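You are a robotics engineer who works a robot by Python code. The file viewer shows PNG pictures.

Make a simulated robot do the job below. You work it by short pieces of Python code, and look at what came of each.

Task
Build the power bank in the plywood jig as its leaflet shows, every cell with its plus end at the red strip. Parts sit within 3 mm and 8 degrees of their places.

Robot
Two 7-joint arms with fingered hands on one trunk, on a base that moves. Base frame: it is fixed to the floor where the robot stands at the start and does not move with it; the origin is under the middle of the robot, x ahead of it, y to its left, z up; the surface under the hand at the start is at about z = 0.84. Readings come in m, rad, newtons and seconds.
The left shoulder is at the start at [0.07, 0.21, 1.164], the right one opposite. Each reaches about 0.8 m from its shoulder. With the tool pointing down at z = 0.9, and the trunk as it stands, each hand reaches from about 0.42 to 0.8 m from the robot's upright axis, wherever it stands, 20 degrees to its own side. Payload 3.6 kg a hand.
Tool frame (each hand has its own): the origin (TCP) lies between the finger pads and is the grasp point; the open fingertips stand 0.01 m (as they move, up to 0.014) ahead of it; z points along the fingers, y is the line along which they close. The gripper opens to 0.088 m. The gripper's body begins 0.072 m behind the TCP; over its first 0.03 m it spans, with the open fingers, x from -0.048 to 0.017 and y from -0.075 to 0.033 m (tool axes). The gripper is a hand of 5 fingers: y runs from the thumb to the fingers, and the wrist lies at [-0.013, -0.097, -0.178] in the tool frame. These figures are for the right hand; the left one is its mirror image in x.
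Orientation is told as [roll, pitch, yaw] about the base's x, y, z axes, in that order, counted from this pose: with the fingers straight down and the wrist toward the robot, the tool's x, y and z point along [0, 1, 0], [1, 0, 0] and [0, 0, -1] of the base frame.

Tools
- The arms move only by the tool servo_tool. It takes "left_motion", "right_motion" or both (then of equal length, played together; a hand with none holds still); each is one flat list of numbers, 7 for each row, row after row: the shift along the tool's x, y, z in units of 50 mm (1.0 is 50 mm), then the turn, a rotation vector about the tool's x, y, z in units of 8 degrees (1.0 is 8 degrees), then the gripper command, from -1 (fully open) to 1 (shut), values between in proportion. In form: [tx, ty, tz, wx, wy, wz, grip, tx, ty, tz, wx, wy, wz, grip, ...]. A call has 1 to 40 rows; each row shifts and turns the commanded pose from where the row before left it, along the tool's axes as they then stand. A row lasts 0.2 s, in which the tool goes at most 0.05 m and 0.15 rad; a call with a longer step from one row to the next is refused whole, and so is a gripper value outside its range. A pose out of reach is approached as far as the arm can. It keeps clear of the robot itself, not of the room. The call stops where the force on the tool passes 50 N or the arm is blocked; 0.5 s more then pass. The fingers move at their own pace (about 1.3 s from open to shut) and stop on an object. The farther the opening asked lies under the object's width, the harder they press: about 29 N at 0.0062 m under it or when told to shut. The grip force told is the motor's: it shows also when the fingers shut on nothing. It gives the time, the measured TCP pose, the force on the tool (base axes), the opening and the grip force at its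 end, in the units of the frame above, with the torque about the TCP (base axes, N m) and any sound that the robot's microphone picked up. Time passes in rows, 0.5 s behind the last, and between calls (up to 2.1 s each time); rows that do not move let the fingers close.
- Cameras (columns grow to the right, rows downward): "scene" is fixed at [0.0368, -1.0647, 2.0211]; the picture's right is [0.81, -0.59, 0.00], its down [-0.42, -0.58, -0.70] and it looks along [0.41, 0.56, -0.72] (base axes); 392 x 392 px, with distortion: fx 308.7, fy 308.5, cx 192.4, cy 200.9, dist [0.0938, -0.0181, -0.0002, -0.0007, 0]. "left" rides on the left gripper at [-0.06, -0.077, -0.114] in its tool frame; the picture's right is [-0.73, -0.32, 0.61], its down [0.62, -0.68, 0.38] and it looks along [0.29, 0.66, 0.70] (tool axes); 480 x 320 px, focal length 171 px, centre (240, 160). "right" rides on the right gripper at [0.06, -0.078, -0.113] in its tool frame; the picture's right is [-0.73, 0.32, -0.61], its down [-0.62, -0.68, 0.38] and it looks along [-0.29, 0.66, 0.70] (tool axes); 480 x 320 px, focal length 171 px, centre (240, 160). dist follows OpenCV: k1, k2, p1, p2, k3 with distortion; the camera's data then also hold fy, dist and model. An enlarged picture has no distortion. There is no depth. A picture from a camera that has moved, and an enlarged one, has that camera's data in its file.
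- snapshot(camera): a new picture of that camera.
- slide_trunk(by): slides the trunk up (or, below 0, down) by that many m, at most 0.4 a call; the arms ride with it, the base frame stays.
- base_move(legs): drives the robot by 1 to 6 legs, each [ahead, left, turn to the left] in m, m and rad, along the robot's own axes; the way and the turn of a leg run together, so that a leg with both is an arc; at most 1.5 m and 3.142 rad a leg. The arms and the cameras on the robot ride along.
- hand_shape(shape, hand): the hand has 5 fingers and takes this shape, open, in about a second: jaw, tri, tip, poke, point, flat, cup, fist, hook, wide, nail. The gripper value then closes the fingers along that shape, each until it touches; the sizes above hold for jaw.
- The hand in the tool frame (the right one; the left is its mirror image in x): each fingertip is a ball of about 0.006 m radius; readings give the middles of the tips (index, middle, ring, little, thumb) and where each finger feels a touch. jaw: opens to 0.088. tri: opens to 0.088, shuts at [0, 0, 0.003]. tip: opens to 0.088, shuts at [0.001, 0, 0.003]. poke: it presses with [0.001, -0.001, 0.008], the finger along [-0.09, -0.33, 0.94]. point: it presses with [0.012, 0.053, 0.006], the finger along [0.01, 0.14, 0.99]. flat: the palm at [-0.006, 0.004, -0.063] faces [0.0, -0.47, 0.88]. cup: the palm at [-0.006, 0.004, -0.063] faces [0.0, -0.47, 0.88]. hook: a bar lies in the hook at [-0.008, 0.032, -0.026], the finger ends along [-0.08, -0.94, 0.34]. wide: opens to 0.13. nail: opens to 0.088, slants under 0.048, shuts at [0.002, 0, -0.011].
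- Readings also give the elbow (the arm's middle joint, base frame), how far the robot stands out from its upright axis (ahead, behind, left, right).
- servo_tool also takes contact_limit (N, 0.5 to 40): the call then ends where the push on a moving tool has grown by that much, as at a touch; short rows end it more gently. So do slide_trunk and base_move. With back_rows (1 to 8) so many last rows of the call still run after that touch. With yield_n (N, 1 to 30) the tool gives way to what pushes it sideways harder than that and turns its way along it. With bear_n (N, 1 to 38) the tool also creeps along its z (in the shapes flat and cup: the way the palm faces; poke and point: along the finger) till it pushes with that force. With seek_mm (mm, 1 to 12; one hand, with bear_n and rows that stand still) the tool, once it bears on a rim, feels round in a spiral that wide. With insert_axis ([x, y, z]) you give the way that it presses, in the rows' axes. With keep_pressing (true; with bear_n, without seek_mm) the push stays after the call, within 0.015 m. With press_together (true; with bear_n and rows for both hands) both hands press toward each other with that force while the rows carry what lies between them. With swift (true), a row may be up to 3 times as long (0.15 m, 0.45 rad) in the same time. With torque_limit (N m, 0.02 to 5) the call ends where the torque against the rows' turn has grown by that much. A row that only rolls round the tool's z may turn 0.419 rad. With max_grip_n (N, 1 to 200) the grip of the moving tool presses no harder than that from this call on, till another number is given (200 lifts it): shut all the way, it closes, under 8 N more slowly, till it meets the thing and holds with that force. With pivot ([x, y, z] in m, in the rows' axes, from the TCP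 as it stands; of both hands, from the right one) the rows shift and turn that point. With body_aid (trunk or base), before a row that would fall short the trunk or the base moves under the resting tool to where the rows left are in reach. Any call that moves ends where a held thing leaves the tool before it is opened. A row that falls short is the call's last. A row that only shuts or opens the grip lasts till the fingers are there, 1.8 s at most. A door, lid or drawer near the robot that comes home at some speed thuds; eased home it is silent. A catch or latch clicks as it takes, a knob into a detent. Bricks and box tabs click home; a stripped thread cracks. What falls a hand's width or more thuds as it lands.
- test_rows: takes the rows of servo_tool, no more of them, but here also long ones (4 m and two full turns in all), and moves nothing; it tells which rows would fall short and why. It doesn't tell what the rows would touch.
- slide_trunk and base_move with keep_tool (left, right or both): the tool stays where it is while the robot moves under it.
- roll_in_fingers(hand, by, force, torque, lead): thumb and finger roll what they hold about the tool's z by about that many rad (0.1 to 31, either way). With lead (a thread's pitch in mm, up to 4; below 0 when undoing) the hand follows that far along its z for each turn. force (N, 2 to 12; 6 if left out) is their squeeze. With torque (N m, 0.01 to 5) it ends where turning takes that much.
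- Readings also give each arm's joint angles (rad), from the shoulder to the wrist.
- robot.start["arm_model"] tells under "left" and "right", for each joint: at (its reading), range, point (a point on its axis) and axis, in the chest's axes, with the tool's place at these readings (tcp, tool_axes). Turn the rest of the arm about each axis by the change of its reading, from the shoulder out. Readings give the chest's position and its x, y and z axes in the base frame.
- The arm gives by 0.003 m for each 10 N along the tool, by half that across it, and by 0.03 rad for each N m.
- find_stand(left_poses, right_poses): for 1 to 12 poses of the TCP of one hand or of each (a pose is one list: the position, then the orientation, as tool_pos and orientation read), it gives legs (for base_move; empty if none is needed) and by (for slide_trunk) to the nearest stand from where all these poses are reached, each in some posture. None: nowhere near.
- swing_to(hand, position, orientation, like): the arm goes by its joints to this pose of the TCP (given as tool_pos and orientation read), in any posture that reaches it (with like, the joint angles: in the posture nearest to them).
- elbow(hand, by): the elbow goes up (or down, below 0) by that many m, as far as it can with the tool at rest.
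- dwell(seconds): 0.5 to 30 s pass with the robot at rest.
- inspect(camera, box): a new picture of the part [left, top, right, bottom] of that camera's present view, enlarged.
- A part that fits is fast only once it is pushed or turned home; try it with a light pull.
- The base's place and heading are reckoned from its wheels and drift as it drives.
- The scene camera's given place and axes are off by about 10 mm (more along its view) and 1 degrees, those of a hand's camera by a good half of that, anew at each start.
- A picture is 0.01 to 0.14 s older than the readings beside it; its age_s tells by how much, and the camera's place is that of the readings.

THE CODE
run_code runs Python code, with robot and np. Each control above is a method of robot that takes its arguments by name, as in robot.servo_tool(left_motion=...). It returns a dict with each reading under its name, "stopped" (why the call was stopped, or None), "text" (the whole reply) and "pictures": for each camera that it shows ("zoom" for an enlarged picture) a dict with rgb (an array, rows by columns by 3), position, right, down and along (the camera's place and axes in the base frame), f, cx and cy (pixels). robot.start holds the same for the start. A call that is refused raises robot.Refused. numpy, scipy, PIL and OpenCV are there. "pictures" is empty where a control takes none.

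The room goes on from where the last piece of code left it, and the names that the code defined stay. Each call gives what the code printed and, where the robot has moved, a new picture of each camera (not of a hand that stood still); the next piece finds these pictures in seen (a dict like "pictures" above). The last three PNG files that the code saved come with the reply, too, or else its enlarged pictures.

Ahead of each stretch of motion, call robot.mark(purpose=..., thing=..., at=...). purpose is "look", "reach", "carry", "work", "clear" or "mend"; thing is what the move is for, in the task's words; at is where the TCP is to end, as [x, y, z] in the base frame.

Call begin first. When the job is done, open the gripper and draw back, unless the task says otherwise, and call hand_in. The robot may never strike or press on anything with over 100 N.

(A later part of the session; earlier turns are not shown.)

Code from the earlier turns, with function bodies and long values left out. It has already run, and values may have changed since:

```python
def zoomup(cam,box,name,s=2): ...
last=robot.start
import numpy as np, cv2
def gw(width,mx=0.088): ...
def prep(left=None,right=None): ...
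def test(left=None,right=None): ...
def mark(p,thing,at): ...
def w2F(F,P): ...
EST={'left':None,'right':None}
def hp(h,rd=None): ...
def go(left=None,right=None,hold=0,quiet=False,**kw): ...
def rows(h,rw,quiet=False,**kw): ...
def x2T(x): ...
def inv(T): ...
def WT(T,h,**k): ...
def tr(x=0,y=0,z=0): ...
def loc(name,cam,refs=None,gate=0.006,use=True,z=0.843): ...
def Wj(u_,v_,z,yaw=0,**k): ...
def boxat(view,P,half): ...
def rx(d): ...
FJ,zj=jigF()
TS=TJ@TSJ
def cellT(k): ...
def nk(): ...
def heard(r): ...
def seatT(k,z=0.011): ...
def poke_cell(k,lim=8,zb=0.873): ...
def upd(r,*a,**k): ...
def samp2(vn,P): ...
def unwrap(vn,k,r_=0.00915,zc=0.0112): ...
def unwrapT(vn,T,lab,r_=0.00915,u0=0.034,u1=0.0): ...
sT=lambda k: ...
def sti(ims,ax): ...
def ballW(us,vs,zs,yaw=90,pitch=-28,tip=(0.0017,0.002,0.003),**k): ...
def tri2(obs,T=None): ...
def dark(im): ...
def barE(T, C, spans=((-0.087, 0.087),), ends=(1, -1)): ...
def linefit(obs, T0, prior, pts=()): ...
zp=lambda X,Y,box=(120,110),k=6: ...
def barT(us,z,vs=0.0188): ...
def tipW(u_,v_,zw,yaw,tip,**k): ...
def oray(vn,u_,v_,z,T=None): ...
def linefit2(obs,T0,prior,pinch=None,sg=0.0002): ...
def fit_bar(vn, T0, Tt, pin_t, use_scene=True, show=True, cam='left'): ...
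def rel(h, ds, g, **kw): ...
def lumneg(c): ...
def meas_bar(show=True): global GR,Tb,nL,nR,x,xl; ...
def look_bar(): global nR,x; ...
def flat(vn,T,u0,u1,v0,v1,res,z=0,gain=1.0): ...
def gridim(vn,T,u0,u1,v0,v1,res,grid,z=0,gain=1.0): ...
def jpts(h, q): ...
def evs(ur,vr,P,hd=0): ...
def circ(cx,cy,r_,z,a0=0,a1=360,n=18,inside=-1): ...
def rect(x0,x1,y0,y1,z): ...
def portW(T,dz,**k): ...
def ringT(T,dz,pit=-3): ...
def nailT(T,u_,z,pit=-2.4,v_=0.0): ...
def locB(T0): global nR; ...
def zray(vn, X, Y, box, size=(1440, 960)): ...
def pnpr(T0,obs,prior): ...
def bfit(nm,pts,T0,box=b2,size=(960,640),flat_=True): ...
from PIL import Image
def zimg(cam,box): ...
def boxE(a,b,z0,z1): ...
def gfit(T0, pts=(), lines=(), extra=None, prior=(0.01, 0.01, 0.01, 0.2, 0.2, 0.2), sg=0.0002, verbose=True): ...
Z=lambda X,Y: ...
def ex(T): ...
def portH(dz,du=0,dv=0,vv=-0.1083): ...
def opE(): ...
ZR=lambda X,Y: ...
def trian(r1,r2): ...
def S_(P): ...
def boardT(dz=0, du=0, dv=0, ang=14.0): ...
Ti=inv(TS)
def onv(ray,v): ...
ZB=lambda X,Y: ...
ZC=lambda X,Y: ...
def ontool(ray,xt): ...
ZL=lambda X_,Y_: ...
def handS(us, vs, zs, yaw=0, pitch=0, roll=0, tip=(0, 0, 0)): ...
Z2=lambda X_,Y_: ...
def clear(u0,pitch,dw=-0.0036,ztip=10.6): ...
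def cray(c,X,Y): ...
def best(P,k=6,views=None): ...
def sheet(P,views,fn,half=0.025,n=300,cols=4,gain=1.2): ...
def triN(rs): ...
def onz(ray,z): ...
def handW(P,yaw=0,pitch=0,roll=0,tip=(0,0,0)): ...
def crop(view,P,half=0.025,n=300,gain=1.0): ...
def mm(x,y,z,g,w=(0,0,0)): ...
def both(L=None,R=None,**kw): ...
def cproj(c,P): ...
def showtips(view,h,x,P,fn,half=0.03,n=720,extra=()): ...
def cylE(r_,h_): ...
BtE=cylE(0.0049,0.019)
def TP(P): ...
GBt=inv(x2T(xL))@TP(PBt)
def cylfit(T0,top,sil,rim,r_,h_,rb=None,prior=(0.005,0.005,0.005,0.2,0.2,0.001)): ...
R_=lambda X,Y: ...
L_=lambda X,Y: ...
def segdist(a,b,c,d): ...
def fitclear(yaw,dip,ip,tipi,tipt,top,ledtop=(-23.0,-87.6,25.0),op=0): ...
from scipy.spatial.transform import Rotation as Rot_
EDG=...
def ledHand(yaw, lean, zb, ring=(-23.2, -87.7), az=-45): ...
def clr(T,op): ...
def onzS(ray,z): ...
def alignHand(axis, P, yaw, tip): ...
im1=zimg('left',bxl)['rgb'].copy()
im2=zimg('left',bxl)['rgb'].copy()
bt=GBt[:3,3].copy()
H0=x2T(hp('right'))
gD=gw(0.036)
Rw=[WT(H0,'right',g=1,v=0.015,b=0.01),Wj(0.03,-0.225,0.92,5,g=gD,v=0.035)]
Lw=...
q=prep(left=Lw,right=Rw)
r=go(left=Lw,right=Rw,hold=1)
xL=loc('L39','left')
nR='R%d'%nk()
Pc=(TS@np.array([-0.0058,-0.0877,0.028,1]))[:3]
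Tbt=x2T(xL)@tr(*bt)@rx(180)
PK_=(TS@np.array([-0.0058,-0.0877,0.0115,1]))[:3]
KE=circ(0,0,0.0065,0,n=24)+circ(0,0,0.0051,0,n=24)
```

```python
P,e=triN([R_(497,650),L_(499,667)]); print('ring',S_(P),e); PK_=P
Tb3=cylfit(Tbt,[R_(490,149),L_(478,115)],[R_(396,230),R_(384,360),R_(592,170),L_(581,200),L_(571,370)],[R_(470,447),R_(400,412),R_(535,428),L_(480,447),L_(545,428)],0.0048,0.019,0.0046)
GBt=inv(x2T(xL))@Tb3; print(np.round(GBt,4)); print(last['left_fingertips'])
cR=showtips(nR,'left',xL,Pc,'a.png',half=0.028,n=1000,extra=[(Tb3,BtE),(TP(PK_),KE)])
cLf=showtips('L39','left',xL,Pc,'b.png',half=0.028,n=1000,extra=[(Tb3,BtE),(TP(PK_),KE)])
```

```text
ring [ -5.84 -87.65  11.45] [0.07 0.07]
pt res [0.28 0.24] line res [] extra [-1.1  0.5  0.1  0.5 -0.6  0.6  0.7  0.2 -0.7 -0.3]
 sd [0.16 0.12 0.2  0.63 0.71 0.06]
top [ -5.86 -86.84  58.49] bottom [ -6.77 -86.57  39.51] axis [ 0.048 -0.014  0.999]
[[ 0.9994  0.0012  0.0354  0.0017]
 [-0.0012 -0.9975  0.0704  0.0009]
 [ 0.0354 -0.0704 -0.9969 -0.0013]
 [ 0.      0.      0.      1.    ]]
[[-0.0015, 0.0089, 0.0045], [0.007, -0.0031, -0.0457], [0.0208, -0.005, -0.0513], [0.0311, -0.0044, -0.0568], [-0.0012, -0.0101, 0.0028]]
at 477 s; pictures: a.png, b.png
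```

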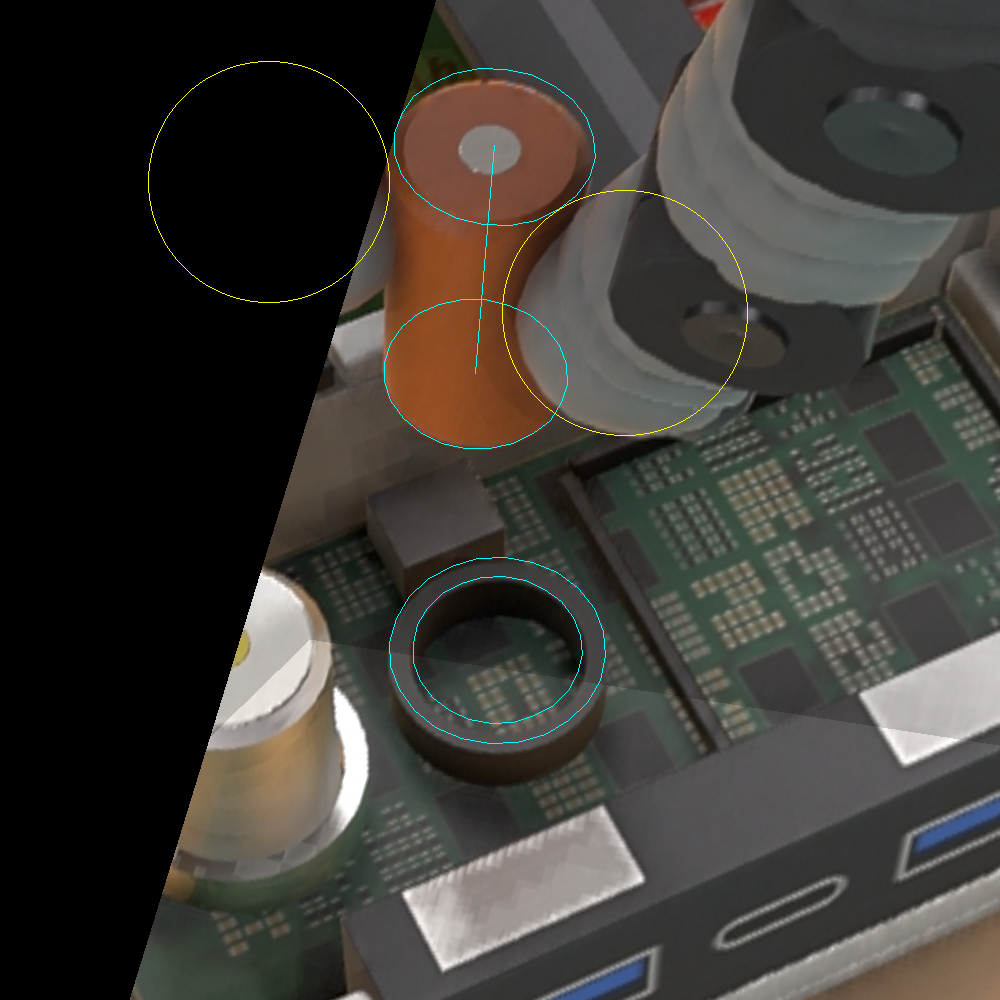

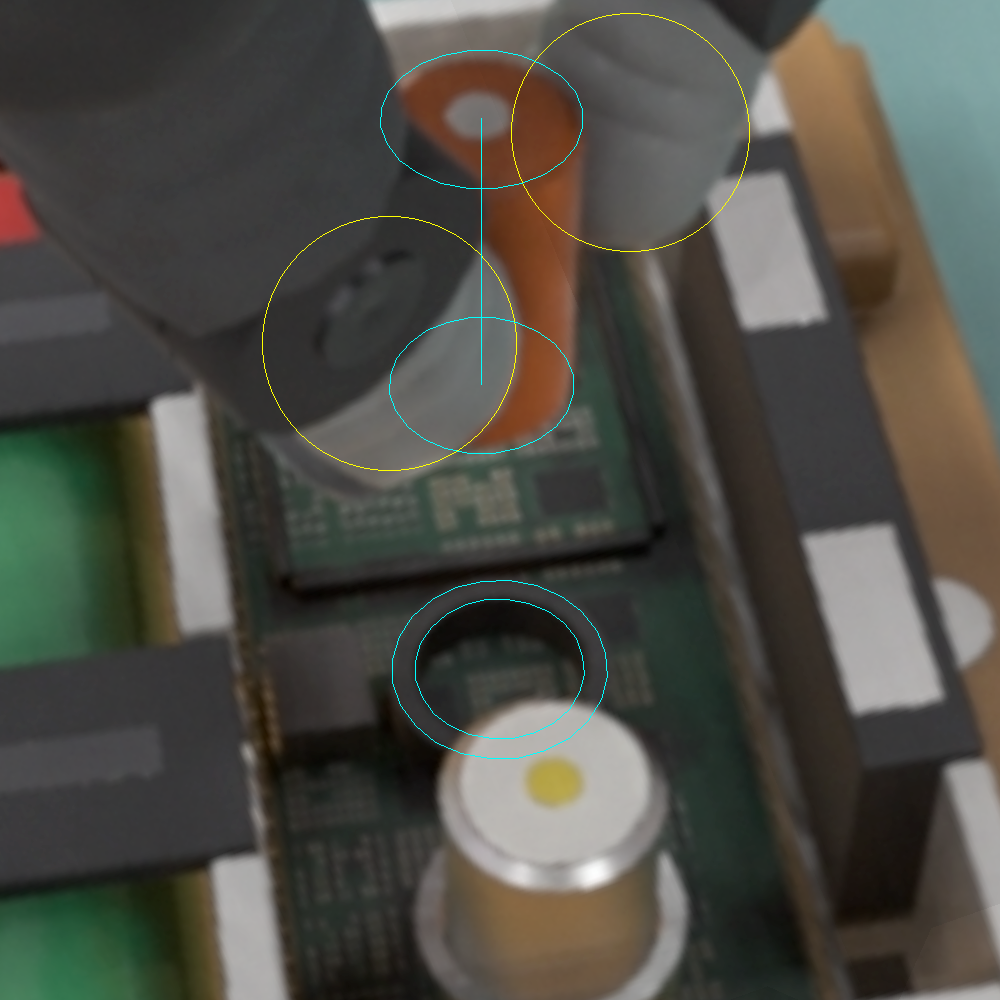

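```python
def btnHand(yaw,a1,zb,ring=(-5.84,-87.65)):
    R0=x2T(np.r_[0,0,0,0,0,np.radians(yaw)])[:3,:3]
    a0=R0@GBt[:3,2]; a1=np.r_[a1,1.]; a1/=np.linalg.norm(a1)
    c=np.cross(a0,a1); R=Rot_.from_rotvec(c/np.linalg.norm(c)*np.arcsin(np.linalg.norm(c))).as_matrix()@R0
    T=np.eye(4); T[:3,:3]=R; T[:3,3]=np.r_[ring,zb]/1000-R@(GBt[:3,3]-0.019*GBt[:3,2]); return T
def clrB(T,op=0):
    Wd=lambda p,s:T[:3,3]*1000+T[:3,:3]@(np.array(p)+[0,s*op,0])
    ix=(Wd((-1.4,8.7,4.0),1),Wd((-0.7,15.5,-7.6),1)); th=(Wd((-1.0,-10.3,2.6),-1),Wd((0,-19.3,-12),-1))
    return dict(ix_plate=round(float(segdist(*ix,*map(np.array,EDG['plate']))-7),1),th_div=round(float(segdist(*th,*map(np.array,EDG['div']))-7),1),th_led=round(float(segdist(*th,np.array([-23,-87.8,8]),np.array([-23,-87.8,25.5]))-12.2),1))
for a1 in [(0,0),(0.035,0.02),(0.04,0.04)]:
    for y_ in (-50,-55,-60): print(a1,y_,clrB(btnHand(y_,a1,7.5)),clrB(btnHand(y_,a1,7.5),1.5))
```

```text
(0, 0) -50 {'ix_plate': 1.2, 'th_div': 0.4, 'th_led': -1.5} {'ix_plate': 0.2, 'th_div': -0.6, 'th_led': -1.4}
(0, 0) -55 {'ix_plate': 0.9, 'th_div': -0.3, 'th_led': -0.6} {'ix_plate': -0.2, 'th_div': -1.4, 'th_led': -0.3}
(0, 0) -60 {'ix_plate': 0.6, 'th_div': -1.0, 'th_led': 0.4} {'ix_plate': -0.5, 'th_div': -2.2, 'th_led': 0.8}
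(0.035, 0.02) -50 {'ix_plate': 1.6, 'th_div': 0.2, 'th_led': -1.0} {'ix_plate': 0.5, 'th_div': -0.8, 'th_led': -0.9}
(0.035, 0.02) -55 {'ix_plate': 1.3, 'th_div': -0.6, 'th_led': -0.0} {'ix_plate': 0.2, 'th_div': -1.6, 'th_led': 0.2}
(0.035, 0.02) -60 {'ix_plate': 1.0, 'th_div': -1.3, 'th_led': 1.0} {'ix_plate': -0.1, 'th_div': -2.4, 'th_led': 1.3}
(0.04, 0.04) -50 {'ix_plate': 2.0, 'th_div': -0.1, 'th_led': -0.7} {'ix_plate': 0.9, 'th_div': -1.2, 'th_led': -0.6}
(0.04, 0.04) -55 {'ix_plate': 1.7, 'th_div': -0.9, 'th_led': 0.2} {'ix_plate': 0.6, 'th_div': -2.0, 'th_led': 0.5}
(0.04, 0.04) -60 {'ix_plate': 1.4, 'th_div': -1.6, 'th_led': 1.2} {'ix_plate': 0.3, 'th_div': -2.8, 'th_led': 1.6}
at 477 s; pictures: none, as the robot has not moved
```

```python
EST['left']=xL
a1=(0.045,-0.005); print(clrB(btnHand(-53,a1,7.5)))
Lw=[WT(TS@btnHand(-53,a1,27),'left',g=1,v=0.008,b=0.003),WT(TS@btnHand(-53,a1,15.5),'left',g=1,v=0.006,b=0.001)]
r=go(left=Lw)
xL=loc('L40','left'); nR='R%d'%nk(); xR=loc(nR,'right'); print(nR)
def showB(T):
    M=Ti@T; print('top',np.round(M[:3,3]*1000,2),'bottom',np.round((M[:3,3]-M[:3,2]*0.019)*1000,2),'axis',np.round(M[:3,2],3))
Tbt=x2T(xL)@GBt; showB(Tbt)
Pc=(TS@np.array([-0.0058,-0.0877,0.021,1]))[:3]
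cR=showtips(nR,'left',xL,Pc,'a.png',half=0.02,n=900,extra=[(Tbt,BtE),(TP(PK_),KE)])
cLf=showtips('L40','left',xL,Pc,'b.png',half=0.02,n=900,extra=[(Tbt,BtE),(TP(PK_),KE)])
```

```text
{'ix_plate': 0.8, 'th_div': 0.3, 'th_led': -0.5}
stopped: None | t 478.3 ['left_touch: [[0.0005, 0.0036, 0.0026], -, -, -, [0.0007, -0.0055, 0.0029]]', "left joints allow a turn about the tool's z of: [1.745, -1.396]"]
  left [ 0.3082 -0.0871  0.8813] [ -0.06  -1.83 -42.2 ] F [-1.3, -0.2, -0.9] T [-0.01, 0.02, 0.02] w 0.0059 gf 2.8 mrg 0.64 
  err mm/deg left [0.38 1.45 0.47 0.09 0.21 0.26]
L40 tracks (96, 692) dv [-1.01 -0.59  0.07 -1.95  1.73 -1.19]
  view-cmd mm/deg [ 0.52 -0.45 -0.01  0.    0.27  0.19]  view-read [ 0.14 -1.91 -0.47 -0.09  0.06 -0.07]
R122 tracks (111, 654) dv [ 0.45 -1.75 -0.91 -0.24 -2.12 -2.13]
  view-cmd mm/deg [-1.1  -1.66  0.14 -0.38 -0.16 -0.07]  view-read [-0.17 -1.12 -0.66 -0.21 -0.05 -0.04]
R122
top [ -4.55 -88.29  34.47] bottom [ -5.46 -88.12  15.49] axis [ 0.048 -0.009  0.999]
at 478 s; pictures: scene, left, a.png, b.png
```

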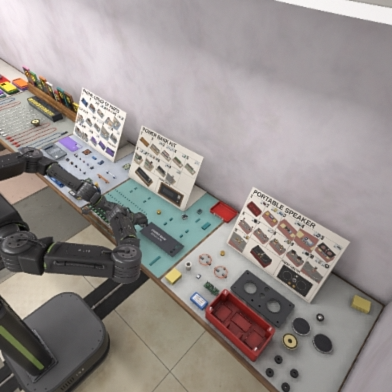

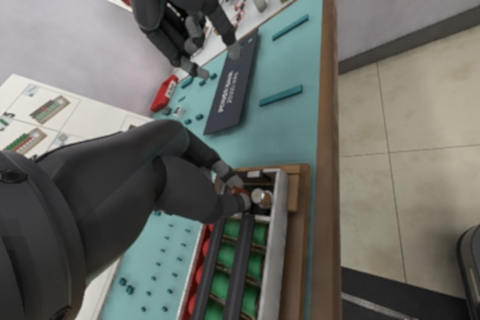

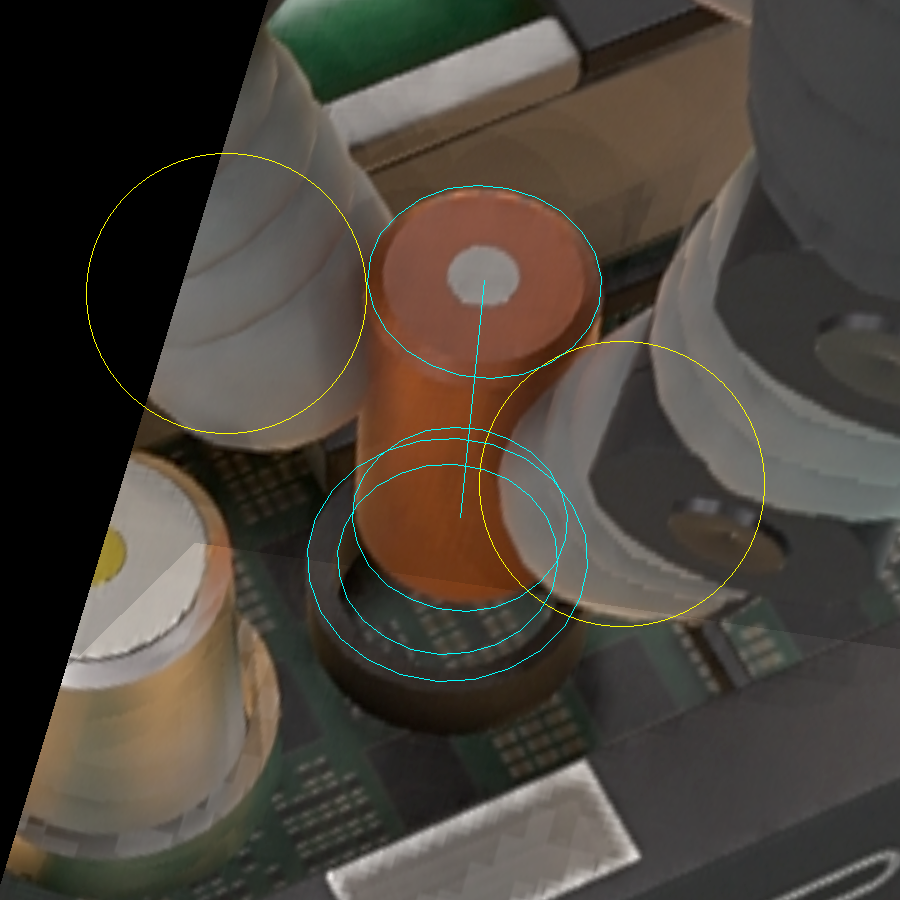

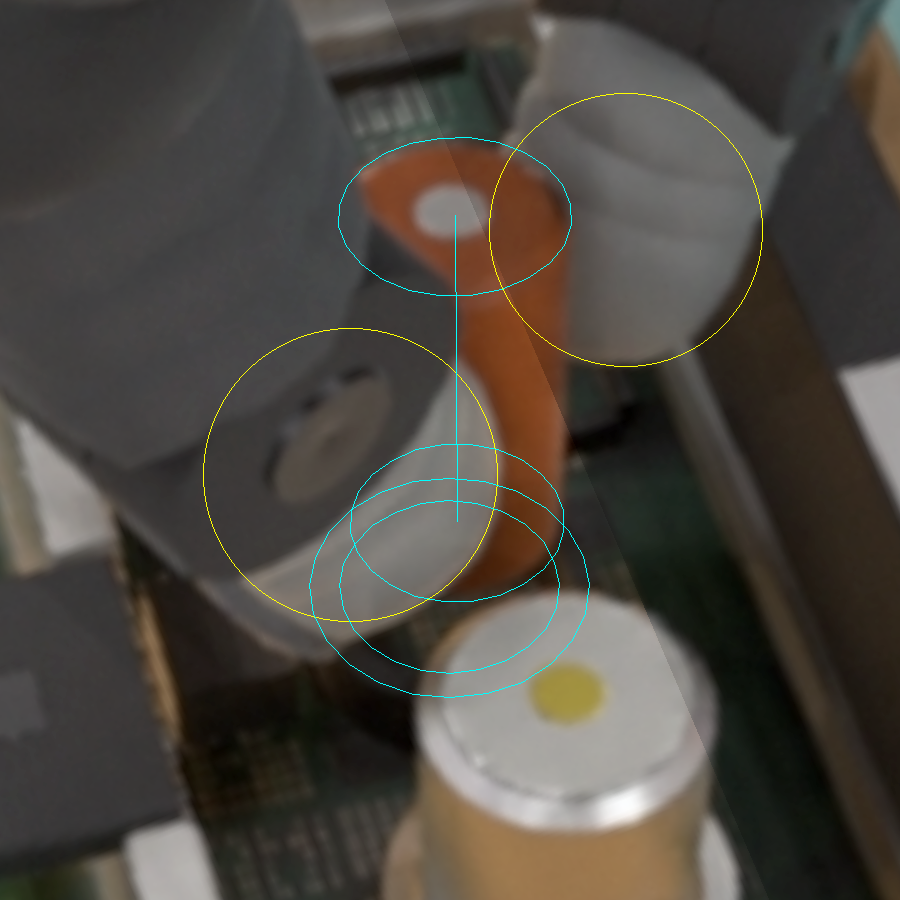

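```python
EST['left']=xL
mark('work','orange button',(TS@btnHand(-53,a1,7.5))[:3,3])
r=rel('left',[(-0.4,0.4,-1.5),(0,0,-2),(0,0,-1.5),(0,0,-1.2)],1,contact_limit=3)
xL=loc('L41','left')
Tbt=x2T(xL)@GBt; showB(Tbt)
bxr=boxat(nR,Pc,26); bxr=[0,bxr[1],bxr[2]-bxr[0],bxr[3]] if bxr[0]<0 else bxr
zoomup('right',bxr,'a.png',2)
cLf=showtips('L41','left',xL,Pc,'b.png',half=0.02,n=900,extra=[(Tbt,BtE),(TP(PK_),KE)])
```

```text
stopped: None | t 479.5 ['left_touch: [[0.0006, 0.0044, 0.0031], -, -, -, [-0.0004, -0.0046, 0.0029]]', "left joints allow a turn about the tool's z of: [1.745, -1.396]"]
  left [ 0.3083 -0.0888  0.876 ] [ -0.06  -1.83 -42.2 ] F [0.3, 0.2, -0.7] T [-0.01, -0.01, 0.03] w 0.0058 gf 3.7 mrg 0.64 
L41 tracks (94, 787) dv [-0.19 -2.15  0.35 -1.29  1.59 -0.87]
  view-cmd mm/deg [-0.63 -0.12 -0.65 -0.09  0.03 -0.06]  view-read [-0.63 -0.12 -0.65 -0.09  0.03 -0.06]
top [ -5.14 -88.09  28.99] bottom [ -6.05 -87.94  10.01] axis [ 0.048 -0.008  0.999]
at 480 s; pictures: scene, left, a.png, b.png
```

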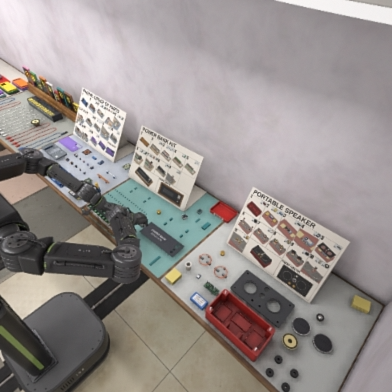

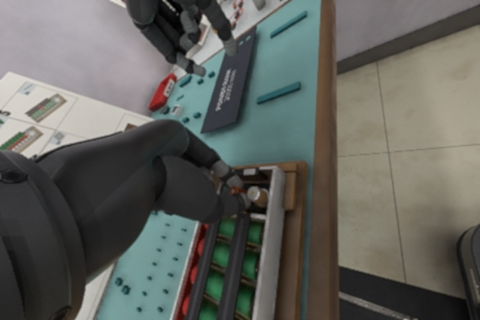

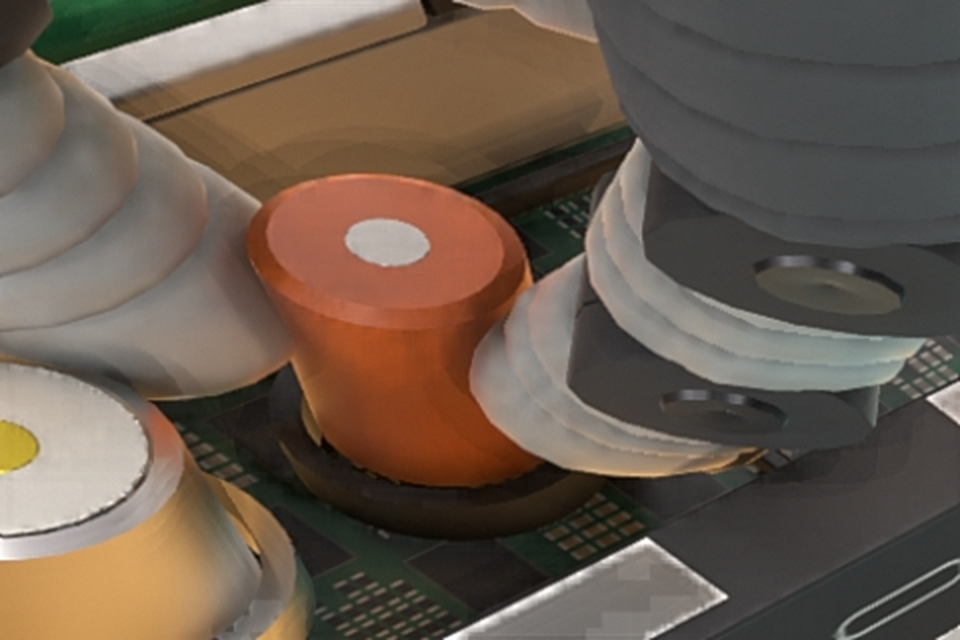

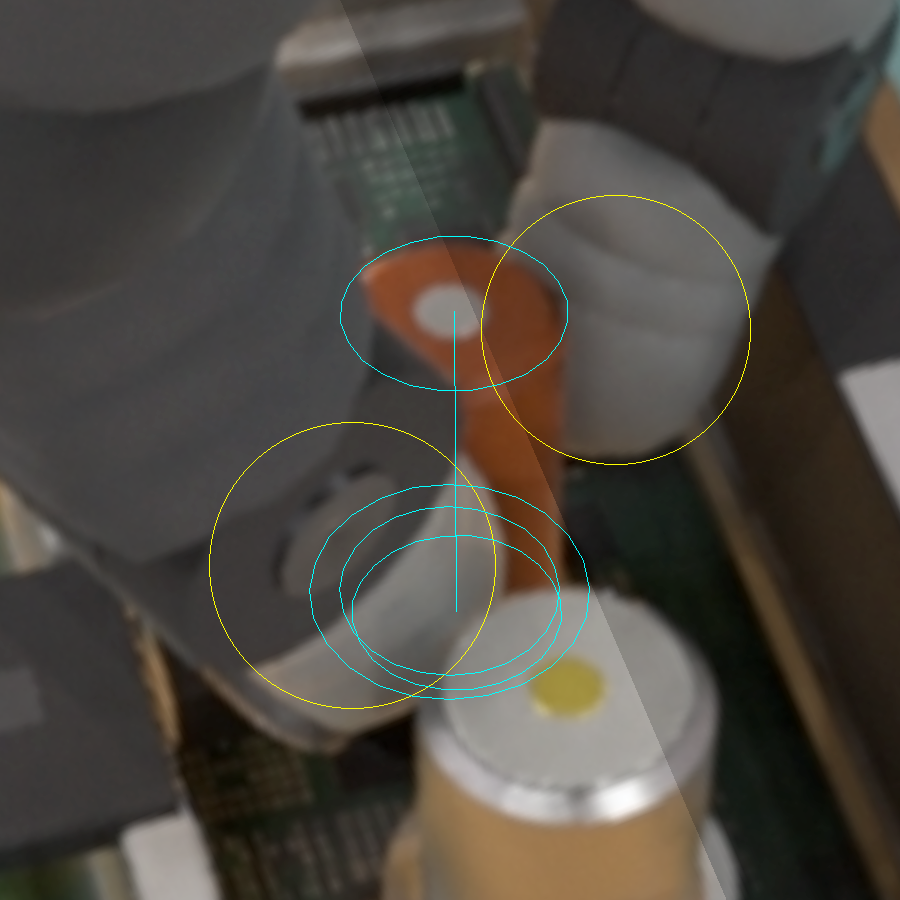

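```python
EST['left']=xL
r=rel('left',[(0,0.1,-1.4),(0,0,-1.2),(0,0,-0.8),(0,0,-0.6),(0,0,-0.6),(0,0,-0.5)],1,contact_limit=6)
xL=loc('L42','left')
Tbt=x2T(xL)@GBt; showB(Tbt)
zoomup('right',bxr,'a.png',2)
```

```text
stopped: None | t 481.4 ['left_touch: [[-0.0002, 0.0037, 0.003], -, -, -, [-0.0001, -0.0049, 0.0013]]', "left joints allow a turn about the tool's z of: [0.349, -1.396]"]
  left [ 0.3081 -0.0879  0.8712] [ -0.06  -1.83 -42.2 ] F [0.1, 0.0, 4.4] T [0.01, 0.02, -0.02] w 0.0065 gf 7.3 mrg 0.66 
L42 tracks (89, 596) dv [-0.34  0.07 -1.01 -0.26  2.46  0.22]
  view-cmd mm/deg [-0.72 -1.39 -0.52 -0.09 -0.04 -0.02]  view-read [-0.72 -1.39 -0.52 -0.09 -0.04 -0.02]
top [ -5.43 -88.39  24.32] bottom [ -6.32 -88.25   5.34] axis [ 0.047 -0.007  0.999]
at 481 s; pictures: scene, left, a.png
```

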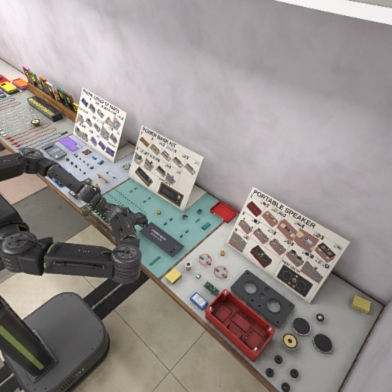

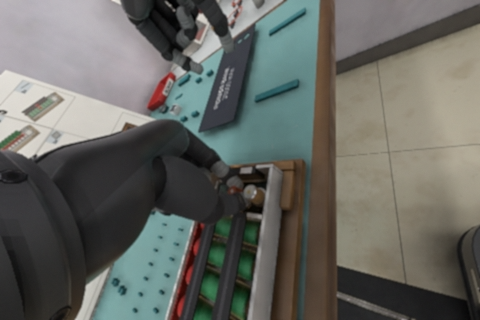

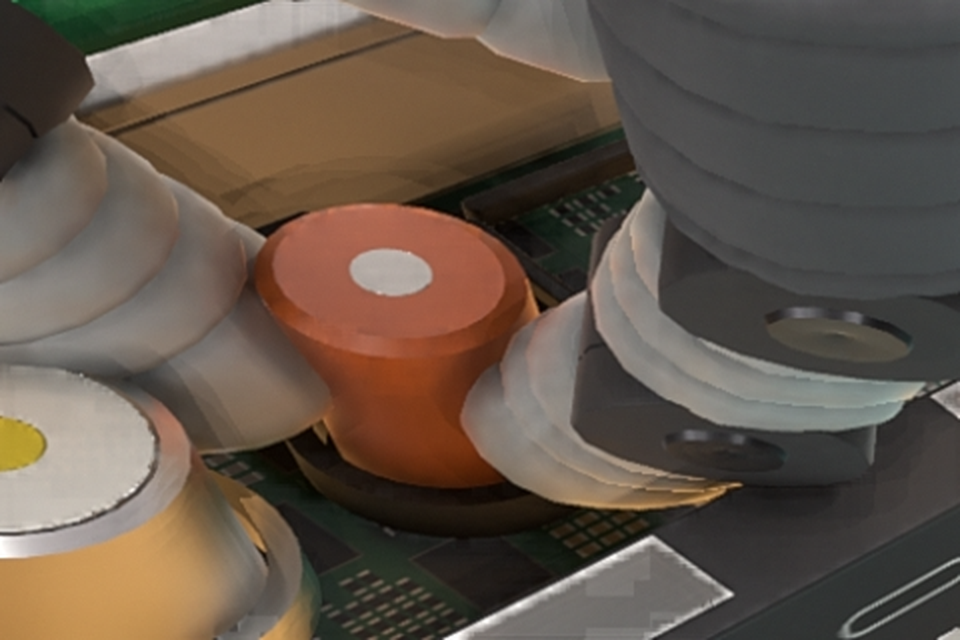

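```python
r=rel('left',[(0,0,-0.5),(0,0,-0.4),(0,0,-0.3)],1)
zoomup('right',bxr,'a.png',2)
```

```text
stopped: None | t 482.0 ['left_touch: [[-0.0003, 0.0043, 0.003], -, -, -, [-0.0002, -0.0049, 0.0022]]', "left joints allow a turn about the tool's z of: [0.349, -1.396]"]
  left [ 0.3081 -0.0878  0.871 ] [ -0.06  -1.95 -42.2 ] F [0.0, 0.1, 5.7] T [-0.02, 0.01, 0.0] w 0.0065 gf 7.3 mrg 0.66
at 482 s; pictures: scene, a.png
```

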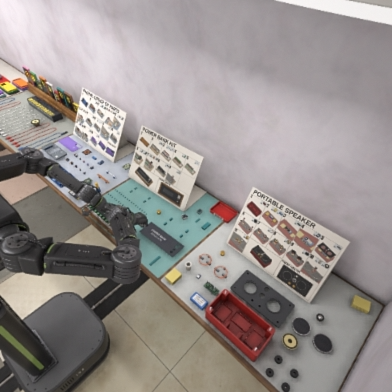

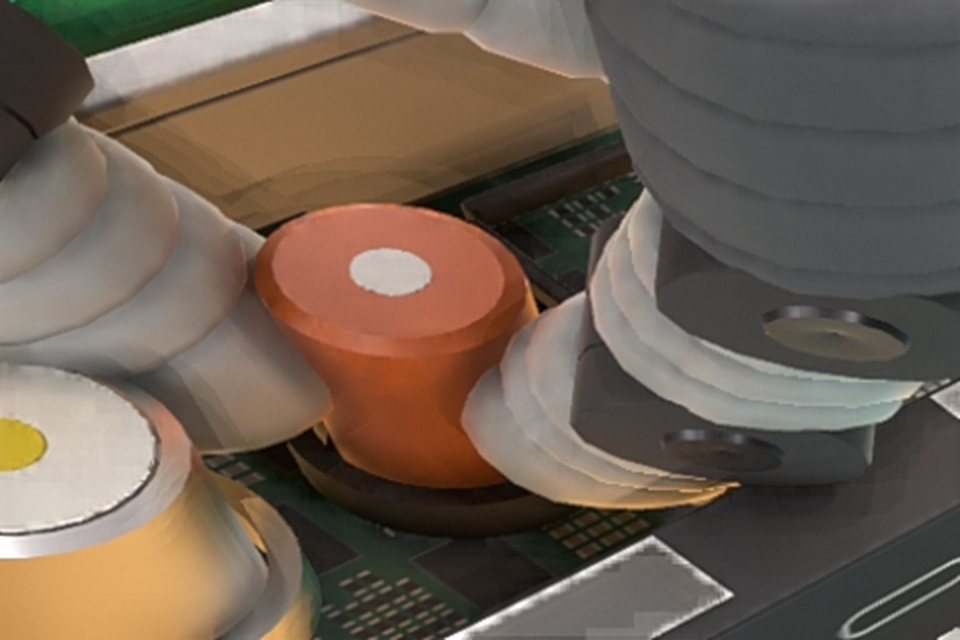

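```python
r=rows('left',[mm(0,0,0,1)]*3,bear_n=8)
zoomup('right',bxr,'a.png',2)
```

```text
stopped: None | t 482.8 ['left_mean force: [0.08, -0.33, 6.2]', 'left_touch: [[0.0, 0.0037, 0.0029], -, -, -, [-0.0001, -0.0058, 0.0014]]', "left joints allow a turn about the tool's z of: [0.349, -1.396]"]
  left [ 0.3085 -0.0882  0.871 ] [ -0.06  -1.95 -42.2 ] F [-0.2, 0.4, 7.7] T [-0.04, -0.01, 0.01] w 0.0066 gf 7.4 mrg 0.67
at 483 s; pictures: scene, a.png
```

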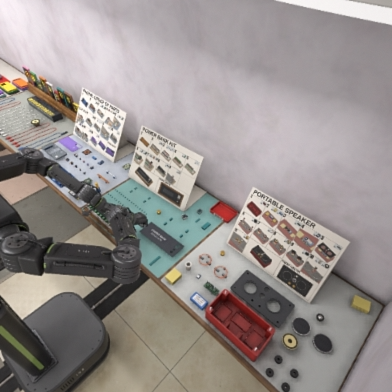

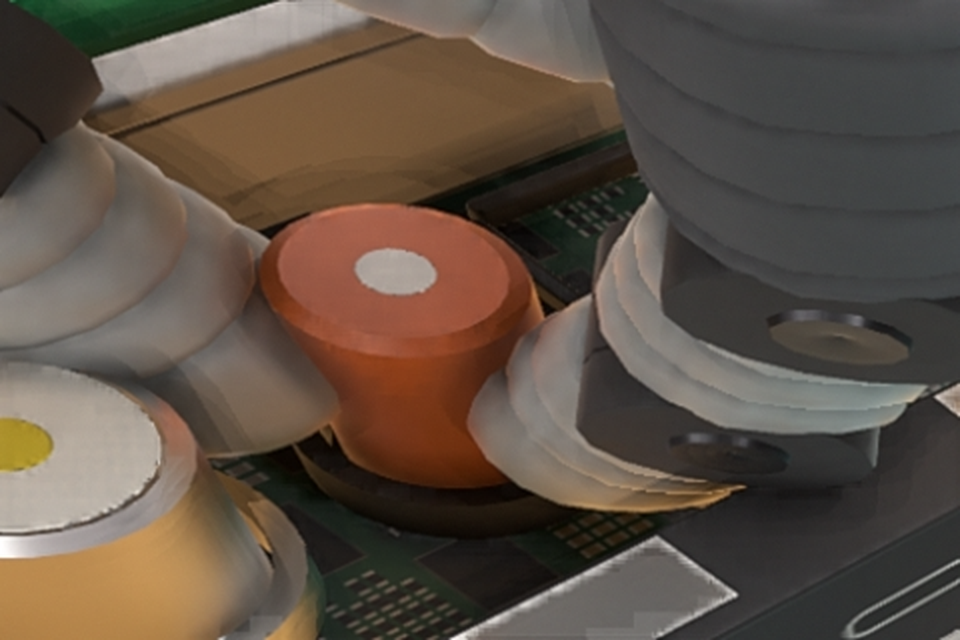

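```python
r=rows('left',[mm(0,0,0,1)]*4,bear_n=11)
zoomup('right',bxr,'a.png',2)
```

```text
>>> HEARD 483.8 ['heard: snap']
stopped: None | t 483.8 ['left_mean force: [-0.56, -0.09, 8.56]', 'left_touch: [[-0.0017, 0.0047, 0.0028], -, -, -, [0.0001, -0.0053, 0.0018]]', 'heard: snap', "left joints allow a turn about the tool's z of: [0.349, -1.396]"]
  left [ 0.3089 -0.0877  0.8702] [  0.    -1.89 -42.2 ] F [-0.3, -0.5, 9.7] T [-0.01, 0.0, 0.02] w 0.0063 gf 7.5 mrg 0.67
at 484 s; pictures: scene, a.png
```

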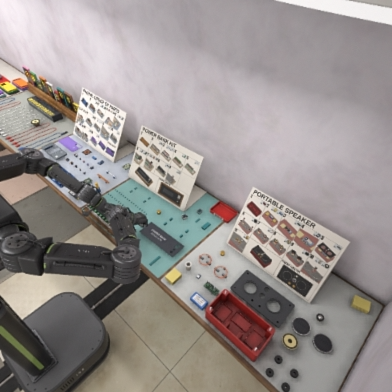

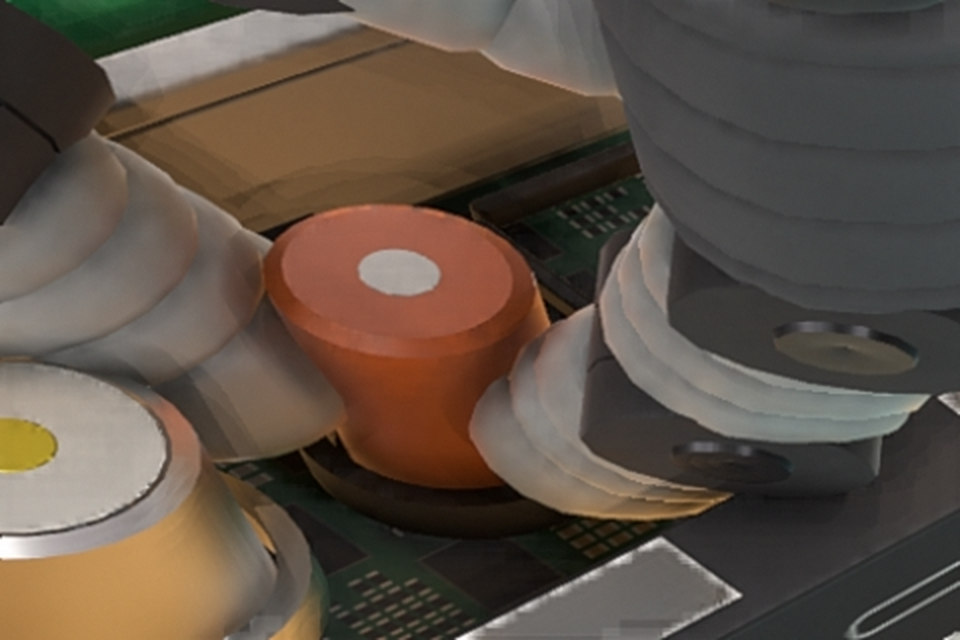

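```python
gL=gw(0.0105)
mark('clear','orange button',hp('left')[:3]+[0,0,0.018])
r=rows('left',[mm(0,0,-3.2,1),mm(0,0,-0.8,gL),mm(0,0,-1.5,gL),mm(0,0,-4,gL),mm(0,0,-6,gL),mm(0,0,-4,gL)])
xL=loc('L43','left'); print(S_(x2T(xL)[:3,3]))
zoomup('right',bxr,'a.png',2)
```

```text
stopped: None | t 486.1 ["left joints allow a turn about the tool's z of: [1.745, -1.396]"]
  left [ 0.3078 -0.0871  0.8843] [  0.11  -1.83 -42.2 ] F [-1.0, 0.6, 0.2] T [-0.02, -0.01, 0.01] w 0.0111 gf 0.0 mrg 0.64 
L43 tracks (111, 998) dv [-0.15 -0.32  0.39 -1.63  1.46 -1.04]
  view-cmd mm/deg [-1.47 -0.62 -0.59 -0.23  0.04 -0.02]  view-read [-1.47 -0.62 -0.59 -0.23  0.04 -0.02]
[ -8.23 -86.96  35.97]
at 486 s; pictures: scene, left, a.png
```

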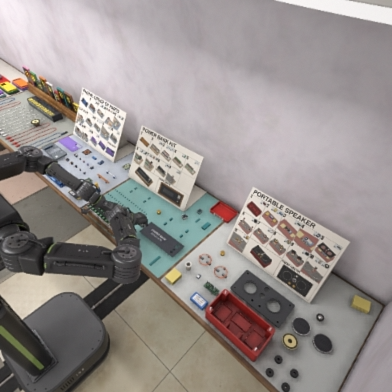

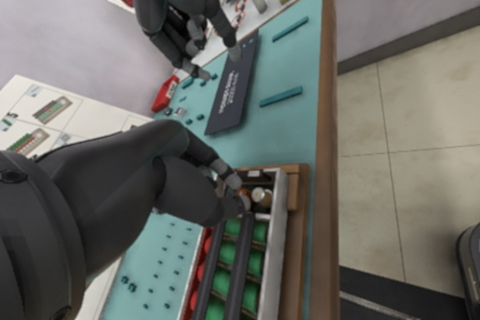

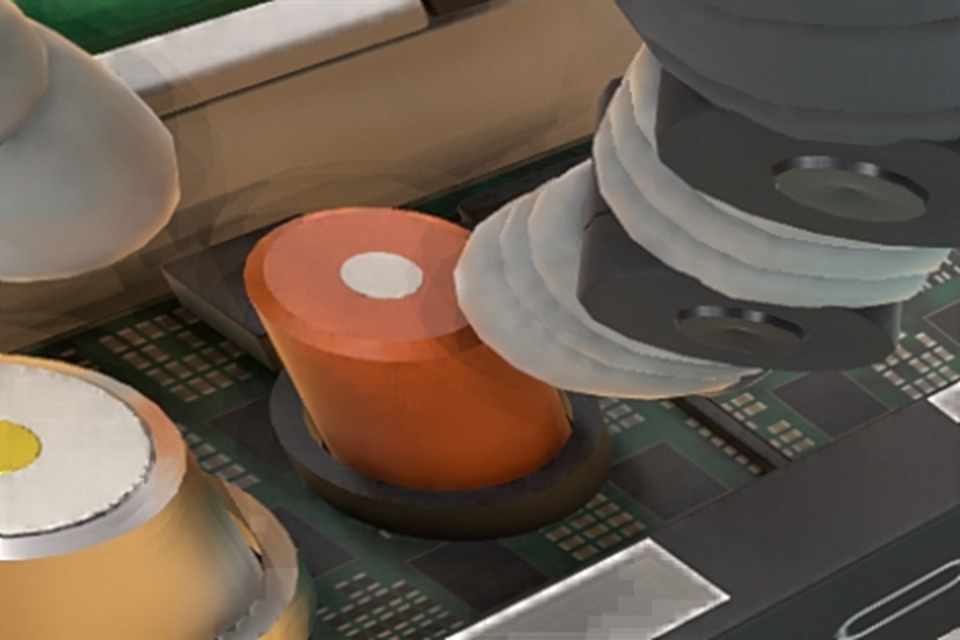

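```python
EST['left']=xL
pcl=np.array([0.0,-0.0003,0.009])
H0=x2T(xL); H0[2,3]+=0.004
mark('work','white LED',handS(-0.0229,-0.0878,0.0255,-53,0,0,pcl)[:3,3])
r=go(left=[WT(H0,'left',g=gL,v=0.004,b=0.002),WT(handS(-0.0229,-0.0878,0.0295,-53,0,0,pcl),'left',g=1,v=0.006,b=0.001)],max_grip_n=3)
xL=loc('L44','left'); print(S_((x2T(xL)@np.r_[pcl,1])[:3]), last['left_fingertips'])
Pc=(TS@np.array([-0.0229,-0.0878,0.026,1]))[:3]
cLf=showtips('L44','left',xL,Pc,'b.png',half=0.02,n=700)
```

```text
stopped: None | t 487.8 ["left joints allow a turn about the tool's z of: [1.745, -1.396]"]
  left [ 0.2945 -0.0904  0.8886] [  0.     0.06 -42.43] F [0.0, 0.1, -0.5] T [-0.02, 0.02, 0.03] w 0.0 gf 3.1 mrg 0.58 
  err mm/deg left [2.29 0.95 2.28 0.   0.06 0.1 ]
L44 tracks (97, 940) dv [-0.31 -0.45  0.22 -1.43  2.79 -0.49]
  view-cmd mm/deg [ 1.1  -0.7   1.25 -0.17 -0.08 -0.04]  view-read [-1.19 -1.65 -1.02 -0.17 -0.14 -0.14]
[-21.97 -88.72  30.76] [[-0.0018, 0.0023, 0.0028], [0.0074, -0.0032, -0.0422], [0.0208, -0.0062, -0.0485], [0.0309, -0.007, -0.0543], [-0.0005, -0.0055, 0.0037]]
at 488 s; pictures: scene, left, b.png
```

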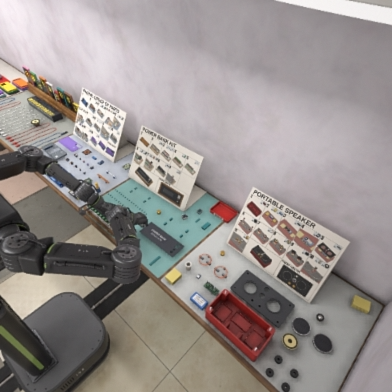

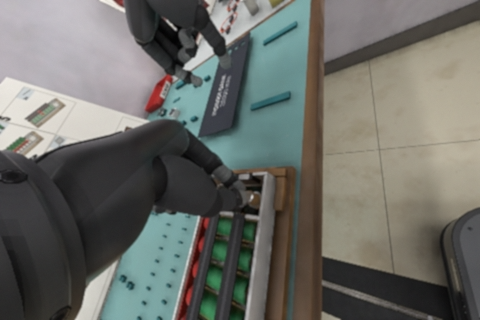

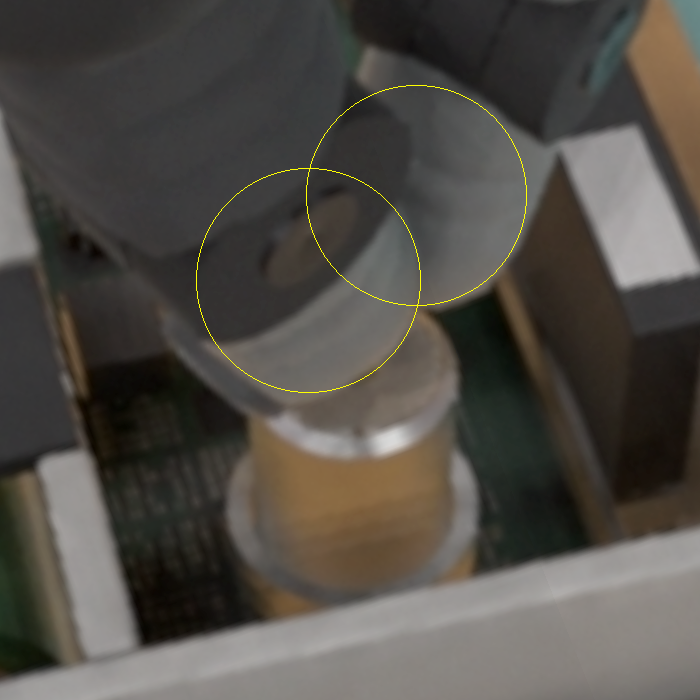

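```python
EST['left']=xL
r=rel('left',[(0.2,0.6,-2.5),(0,0,-2),(0,0,-1.2),(0,0,-1.0),(0,0,-0.8)],1)
r=rows('left',[mm(0,0,0,1)]*5,bear_n=10.5)
```

```text
stopped: None | t 489.3 ['left_touch: [[-0.0013, 0.0009, 0.0059], -, -, -, [0.0002, -0.0027, 0.0064]]', "left joints allow a turn about the tool's z of: [1.745, -1.396]"]
  left [ 0.2952 -0.0894  0.8829] [  0.06  -0.23 -42.37] F [-0.1, 1.4, 7.3] T [0.04, 0.02, 0.0] w 0.0 gf 3.3 mrg 0.59 
   >>> HEARD 490.6 ['heard: pop']
stopped: None | t 490.6 ['left_mean force: [-0.17, 1.16, 9.32]', 'left_touch: [[-0.0015, 0.0011, 0.0064], -, -, -, [0.0, -0.0042, 0.0068]]', 'heard: pop', "left joints allow a turn about the tool's z of: [1.745, -0.698]"]
  left [ 0.2954 -0.0898  0.8825] [  0.06  -0.23 -42.37] F [-0.5, 0.3, 11.6] T [-0.02, 0.05, 0.02] w 0.0 gf 2.5 mrg 0.59
at 491 s; pictures: scene, left
```

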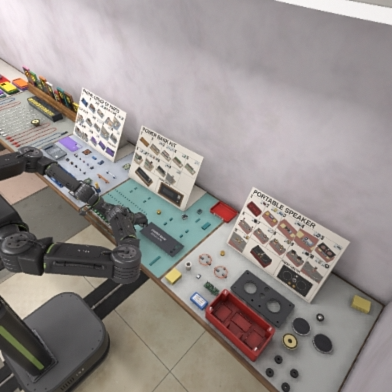

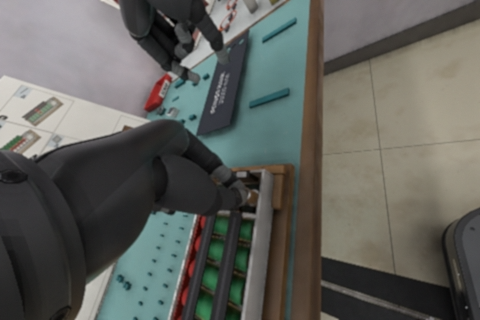

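```python
pcl=np.array([-0.001,-0.0012,0.009])
xL=hp('left').copy()
H0=x2T(xL); H0[2,3]+=0.011
mark('mend','green board',handS(0.0125,-0.088,0.0075,-45,0,0,pcl)[:3,3])
Lw=[WT(H0,'left',g=1,v=0.006,b=0.002),WT(handS(0.0125,-0.088,0.033,-45,0,0,pcl),'left',g=1,v=0.014,b=0.004),WT(handS(0.0125,-0.088,0.014,-45,0,0,pcl),'left',g=1,v=0.008,b=0.001)]
r=go(left=Lw,max_grip_n=4)
xL=loc('L45','left'); print(S_((x2T(xL)@np.r_[pcl,1])[:3]), last['left_fingertips'])
Pc=(TS@np.array([0.008,-0.0878,0.016,1]))[:3]
zoomup('right',[0,70,110,160],'a.png',2)
```

```text
>>> HEARD 492.9 ['heard: snap']
stopped: None | t 492.9 ['heard: snap', "left joints allow a turn about the tool's z of: [1.571, -1.222]"]
  left [ 0.3277 -0.0856  0.8671] [  0.11   0.17 -34.98] F [0.1, -0.4, 2.1] T [0.01, 0.0, -0.04] w 0.0 gf 3.7 mrg 0.58 
  err mm/deg left [-0.63 -0.78 -3.5   0.11  0.17 -0.45]
L45 tracks (92, 1019) dv [-0.96 -0.56  0.3  -4.25  1.2   0.44]
  view-cmd mm/deg [-2.65 -0.99 -3.85 -0.15  0.16 -0.43]  view-read [-2.02 -0.21 -0.34 -0.26 -0.02  0.02]
[  9.71 -88.48  10.14] [[-0.0013, 0.003, 0.0031], [0.0066, -0.0029, -0.0419], [0.0205, -0.0057, -0.0487], [0.031, -0.0066, -0.0538], [0.0014, -0.0064, 0.0026]]
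at 494 s; pictures: scene, left, a.png
```

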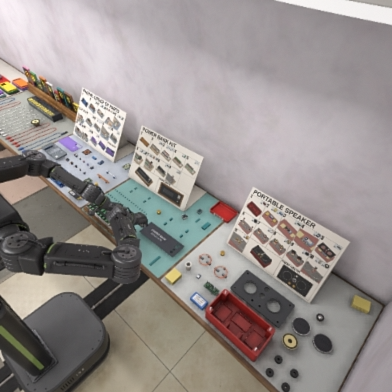

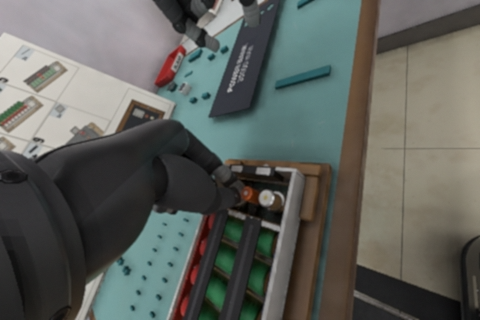

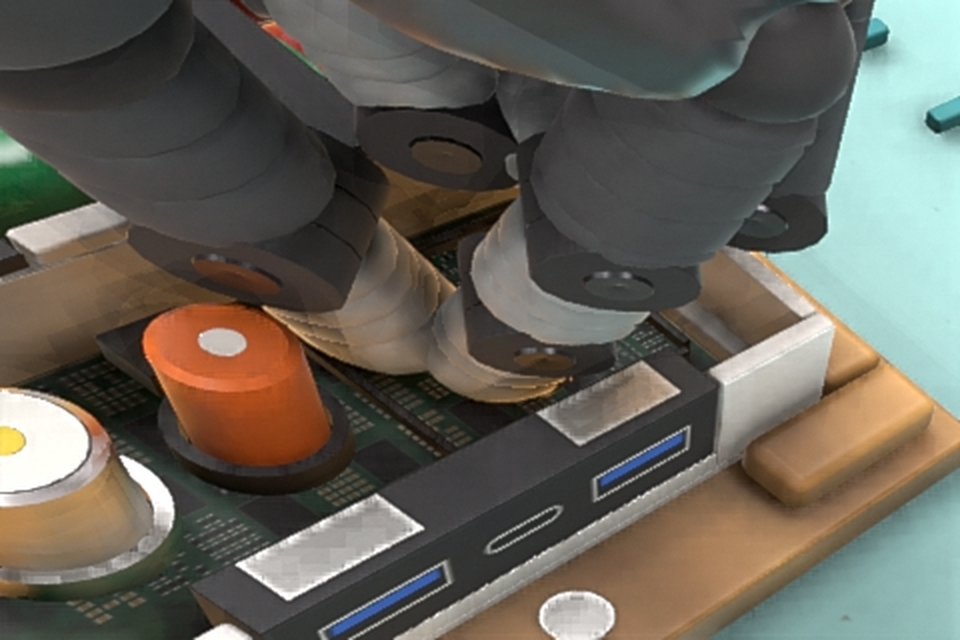

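```python
r=rows('left',[mm(0,0,0,1)]*4,bear_n=8)
print(last['left_fingertips'])
```

```text
stopped: None | t 495.1 ['left_mean force: [-0.67, 0.48, 6.64]', 'left_touch: [-, -, -, -, [-0.0009, -0.0045, 0.0084]]', "left joints allow a turn about the tool's z of: [1.571, -1.222]"]
  left [ 0.3253 -0.0849  0.8677] [  0.11   0.17 -34.98] F [-1.4, 0.4, 8.4] T [0.0, 0.07, -0.02] w 0.0 gf 4.2 mrg 0.58 
[[-0.0013, 0.003, 0.0042], [0.0069, -0.0027, -0.0437], [0.0208, -0.006, -0.051], [0.0318, -0.0059, -0.0561], [0.0022, -0.0041, 0.0039]]
at 495 s; pictures: scene
```

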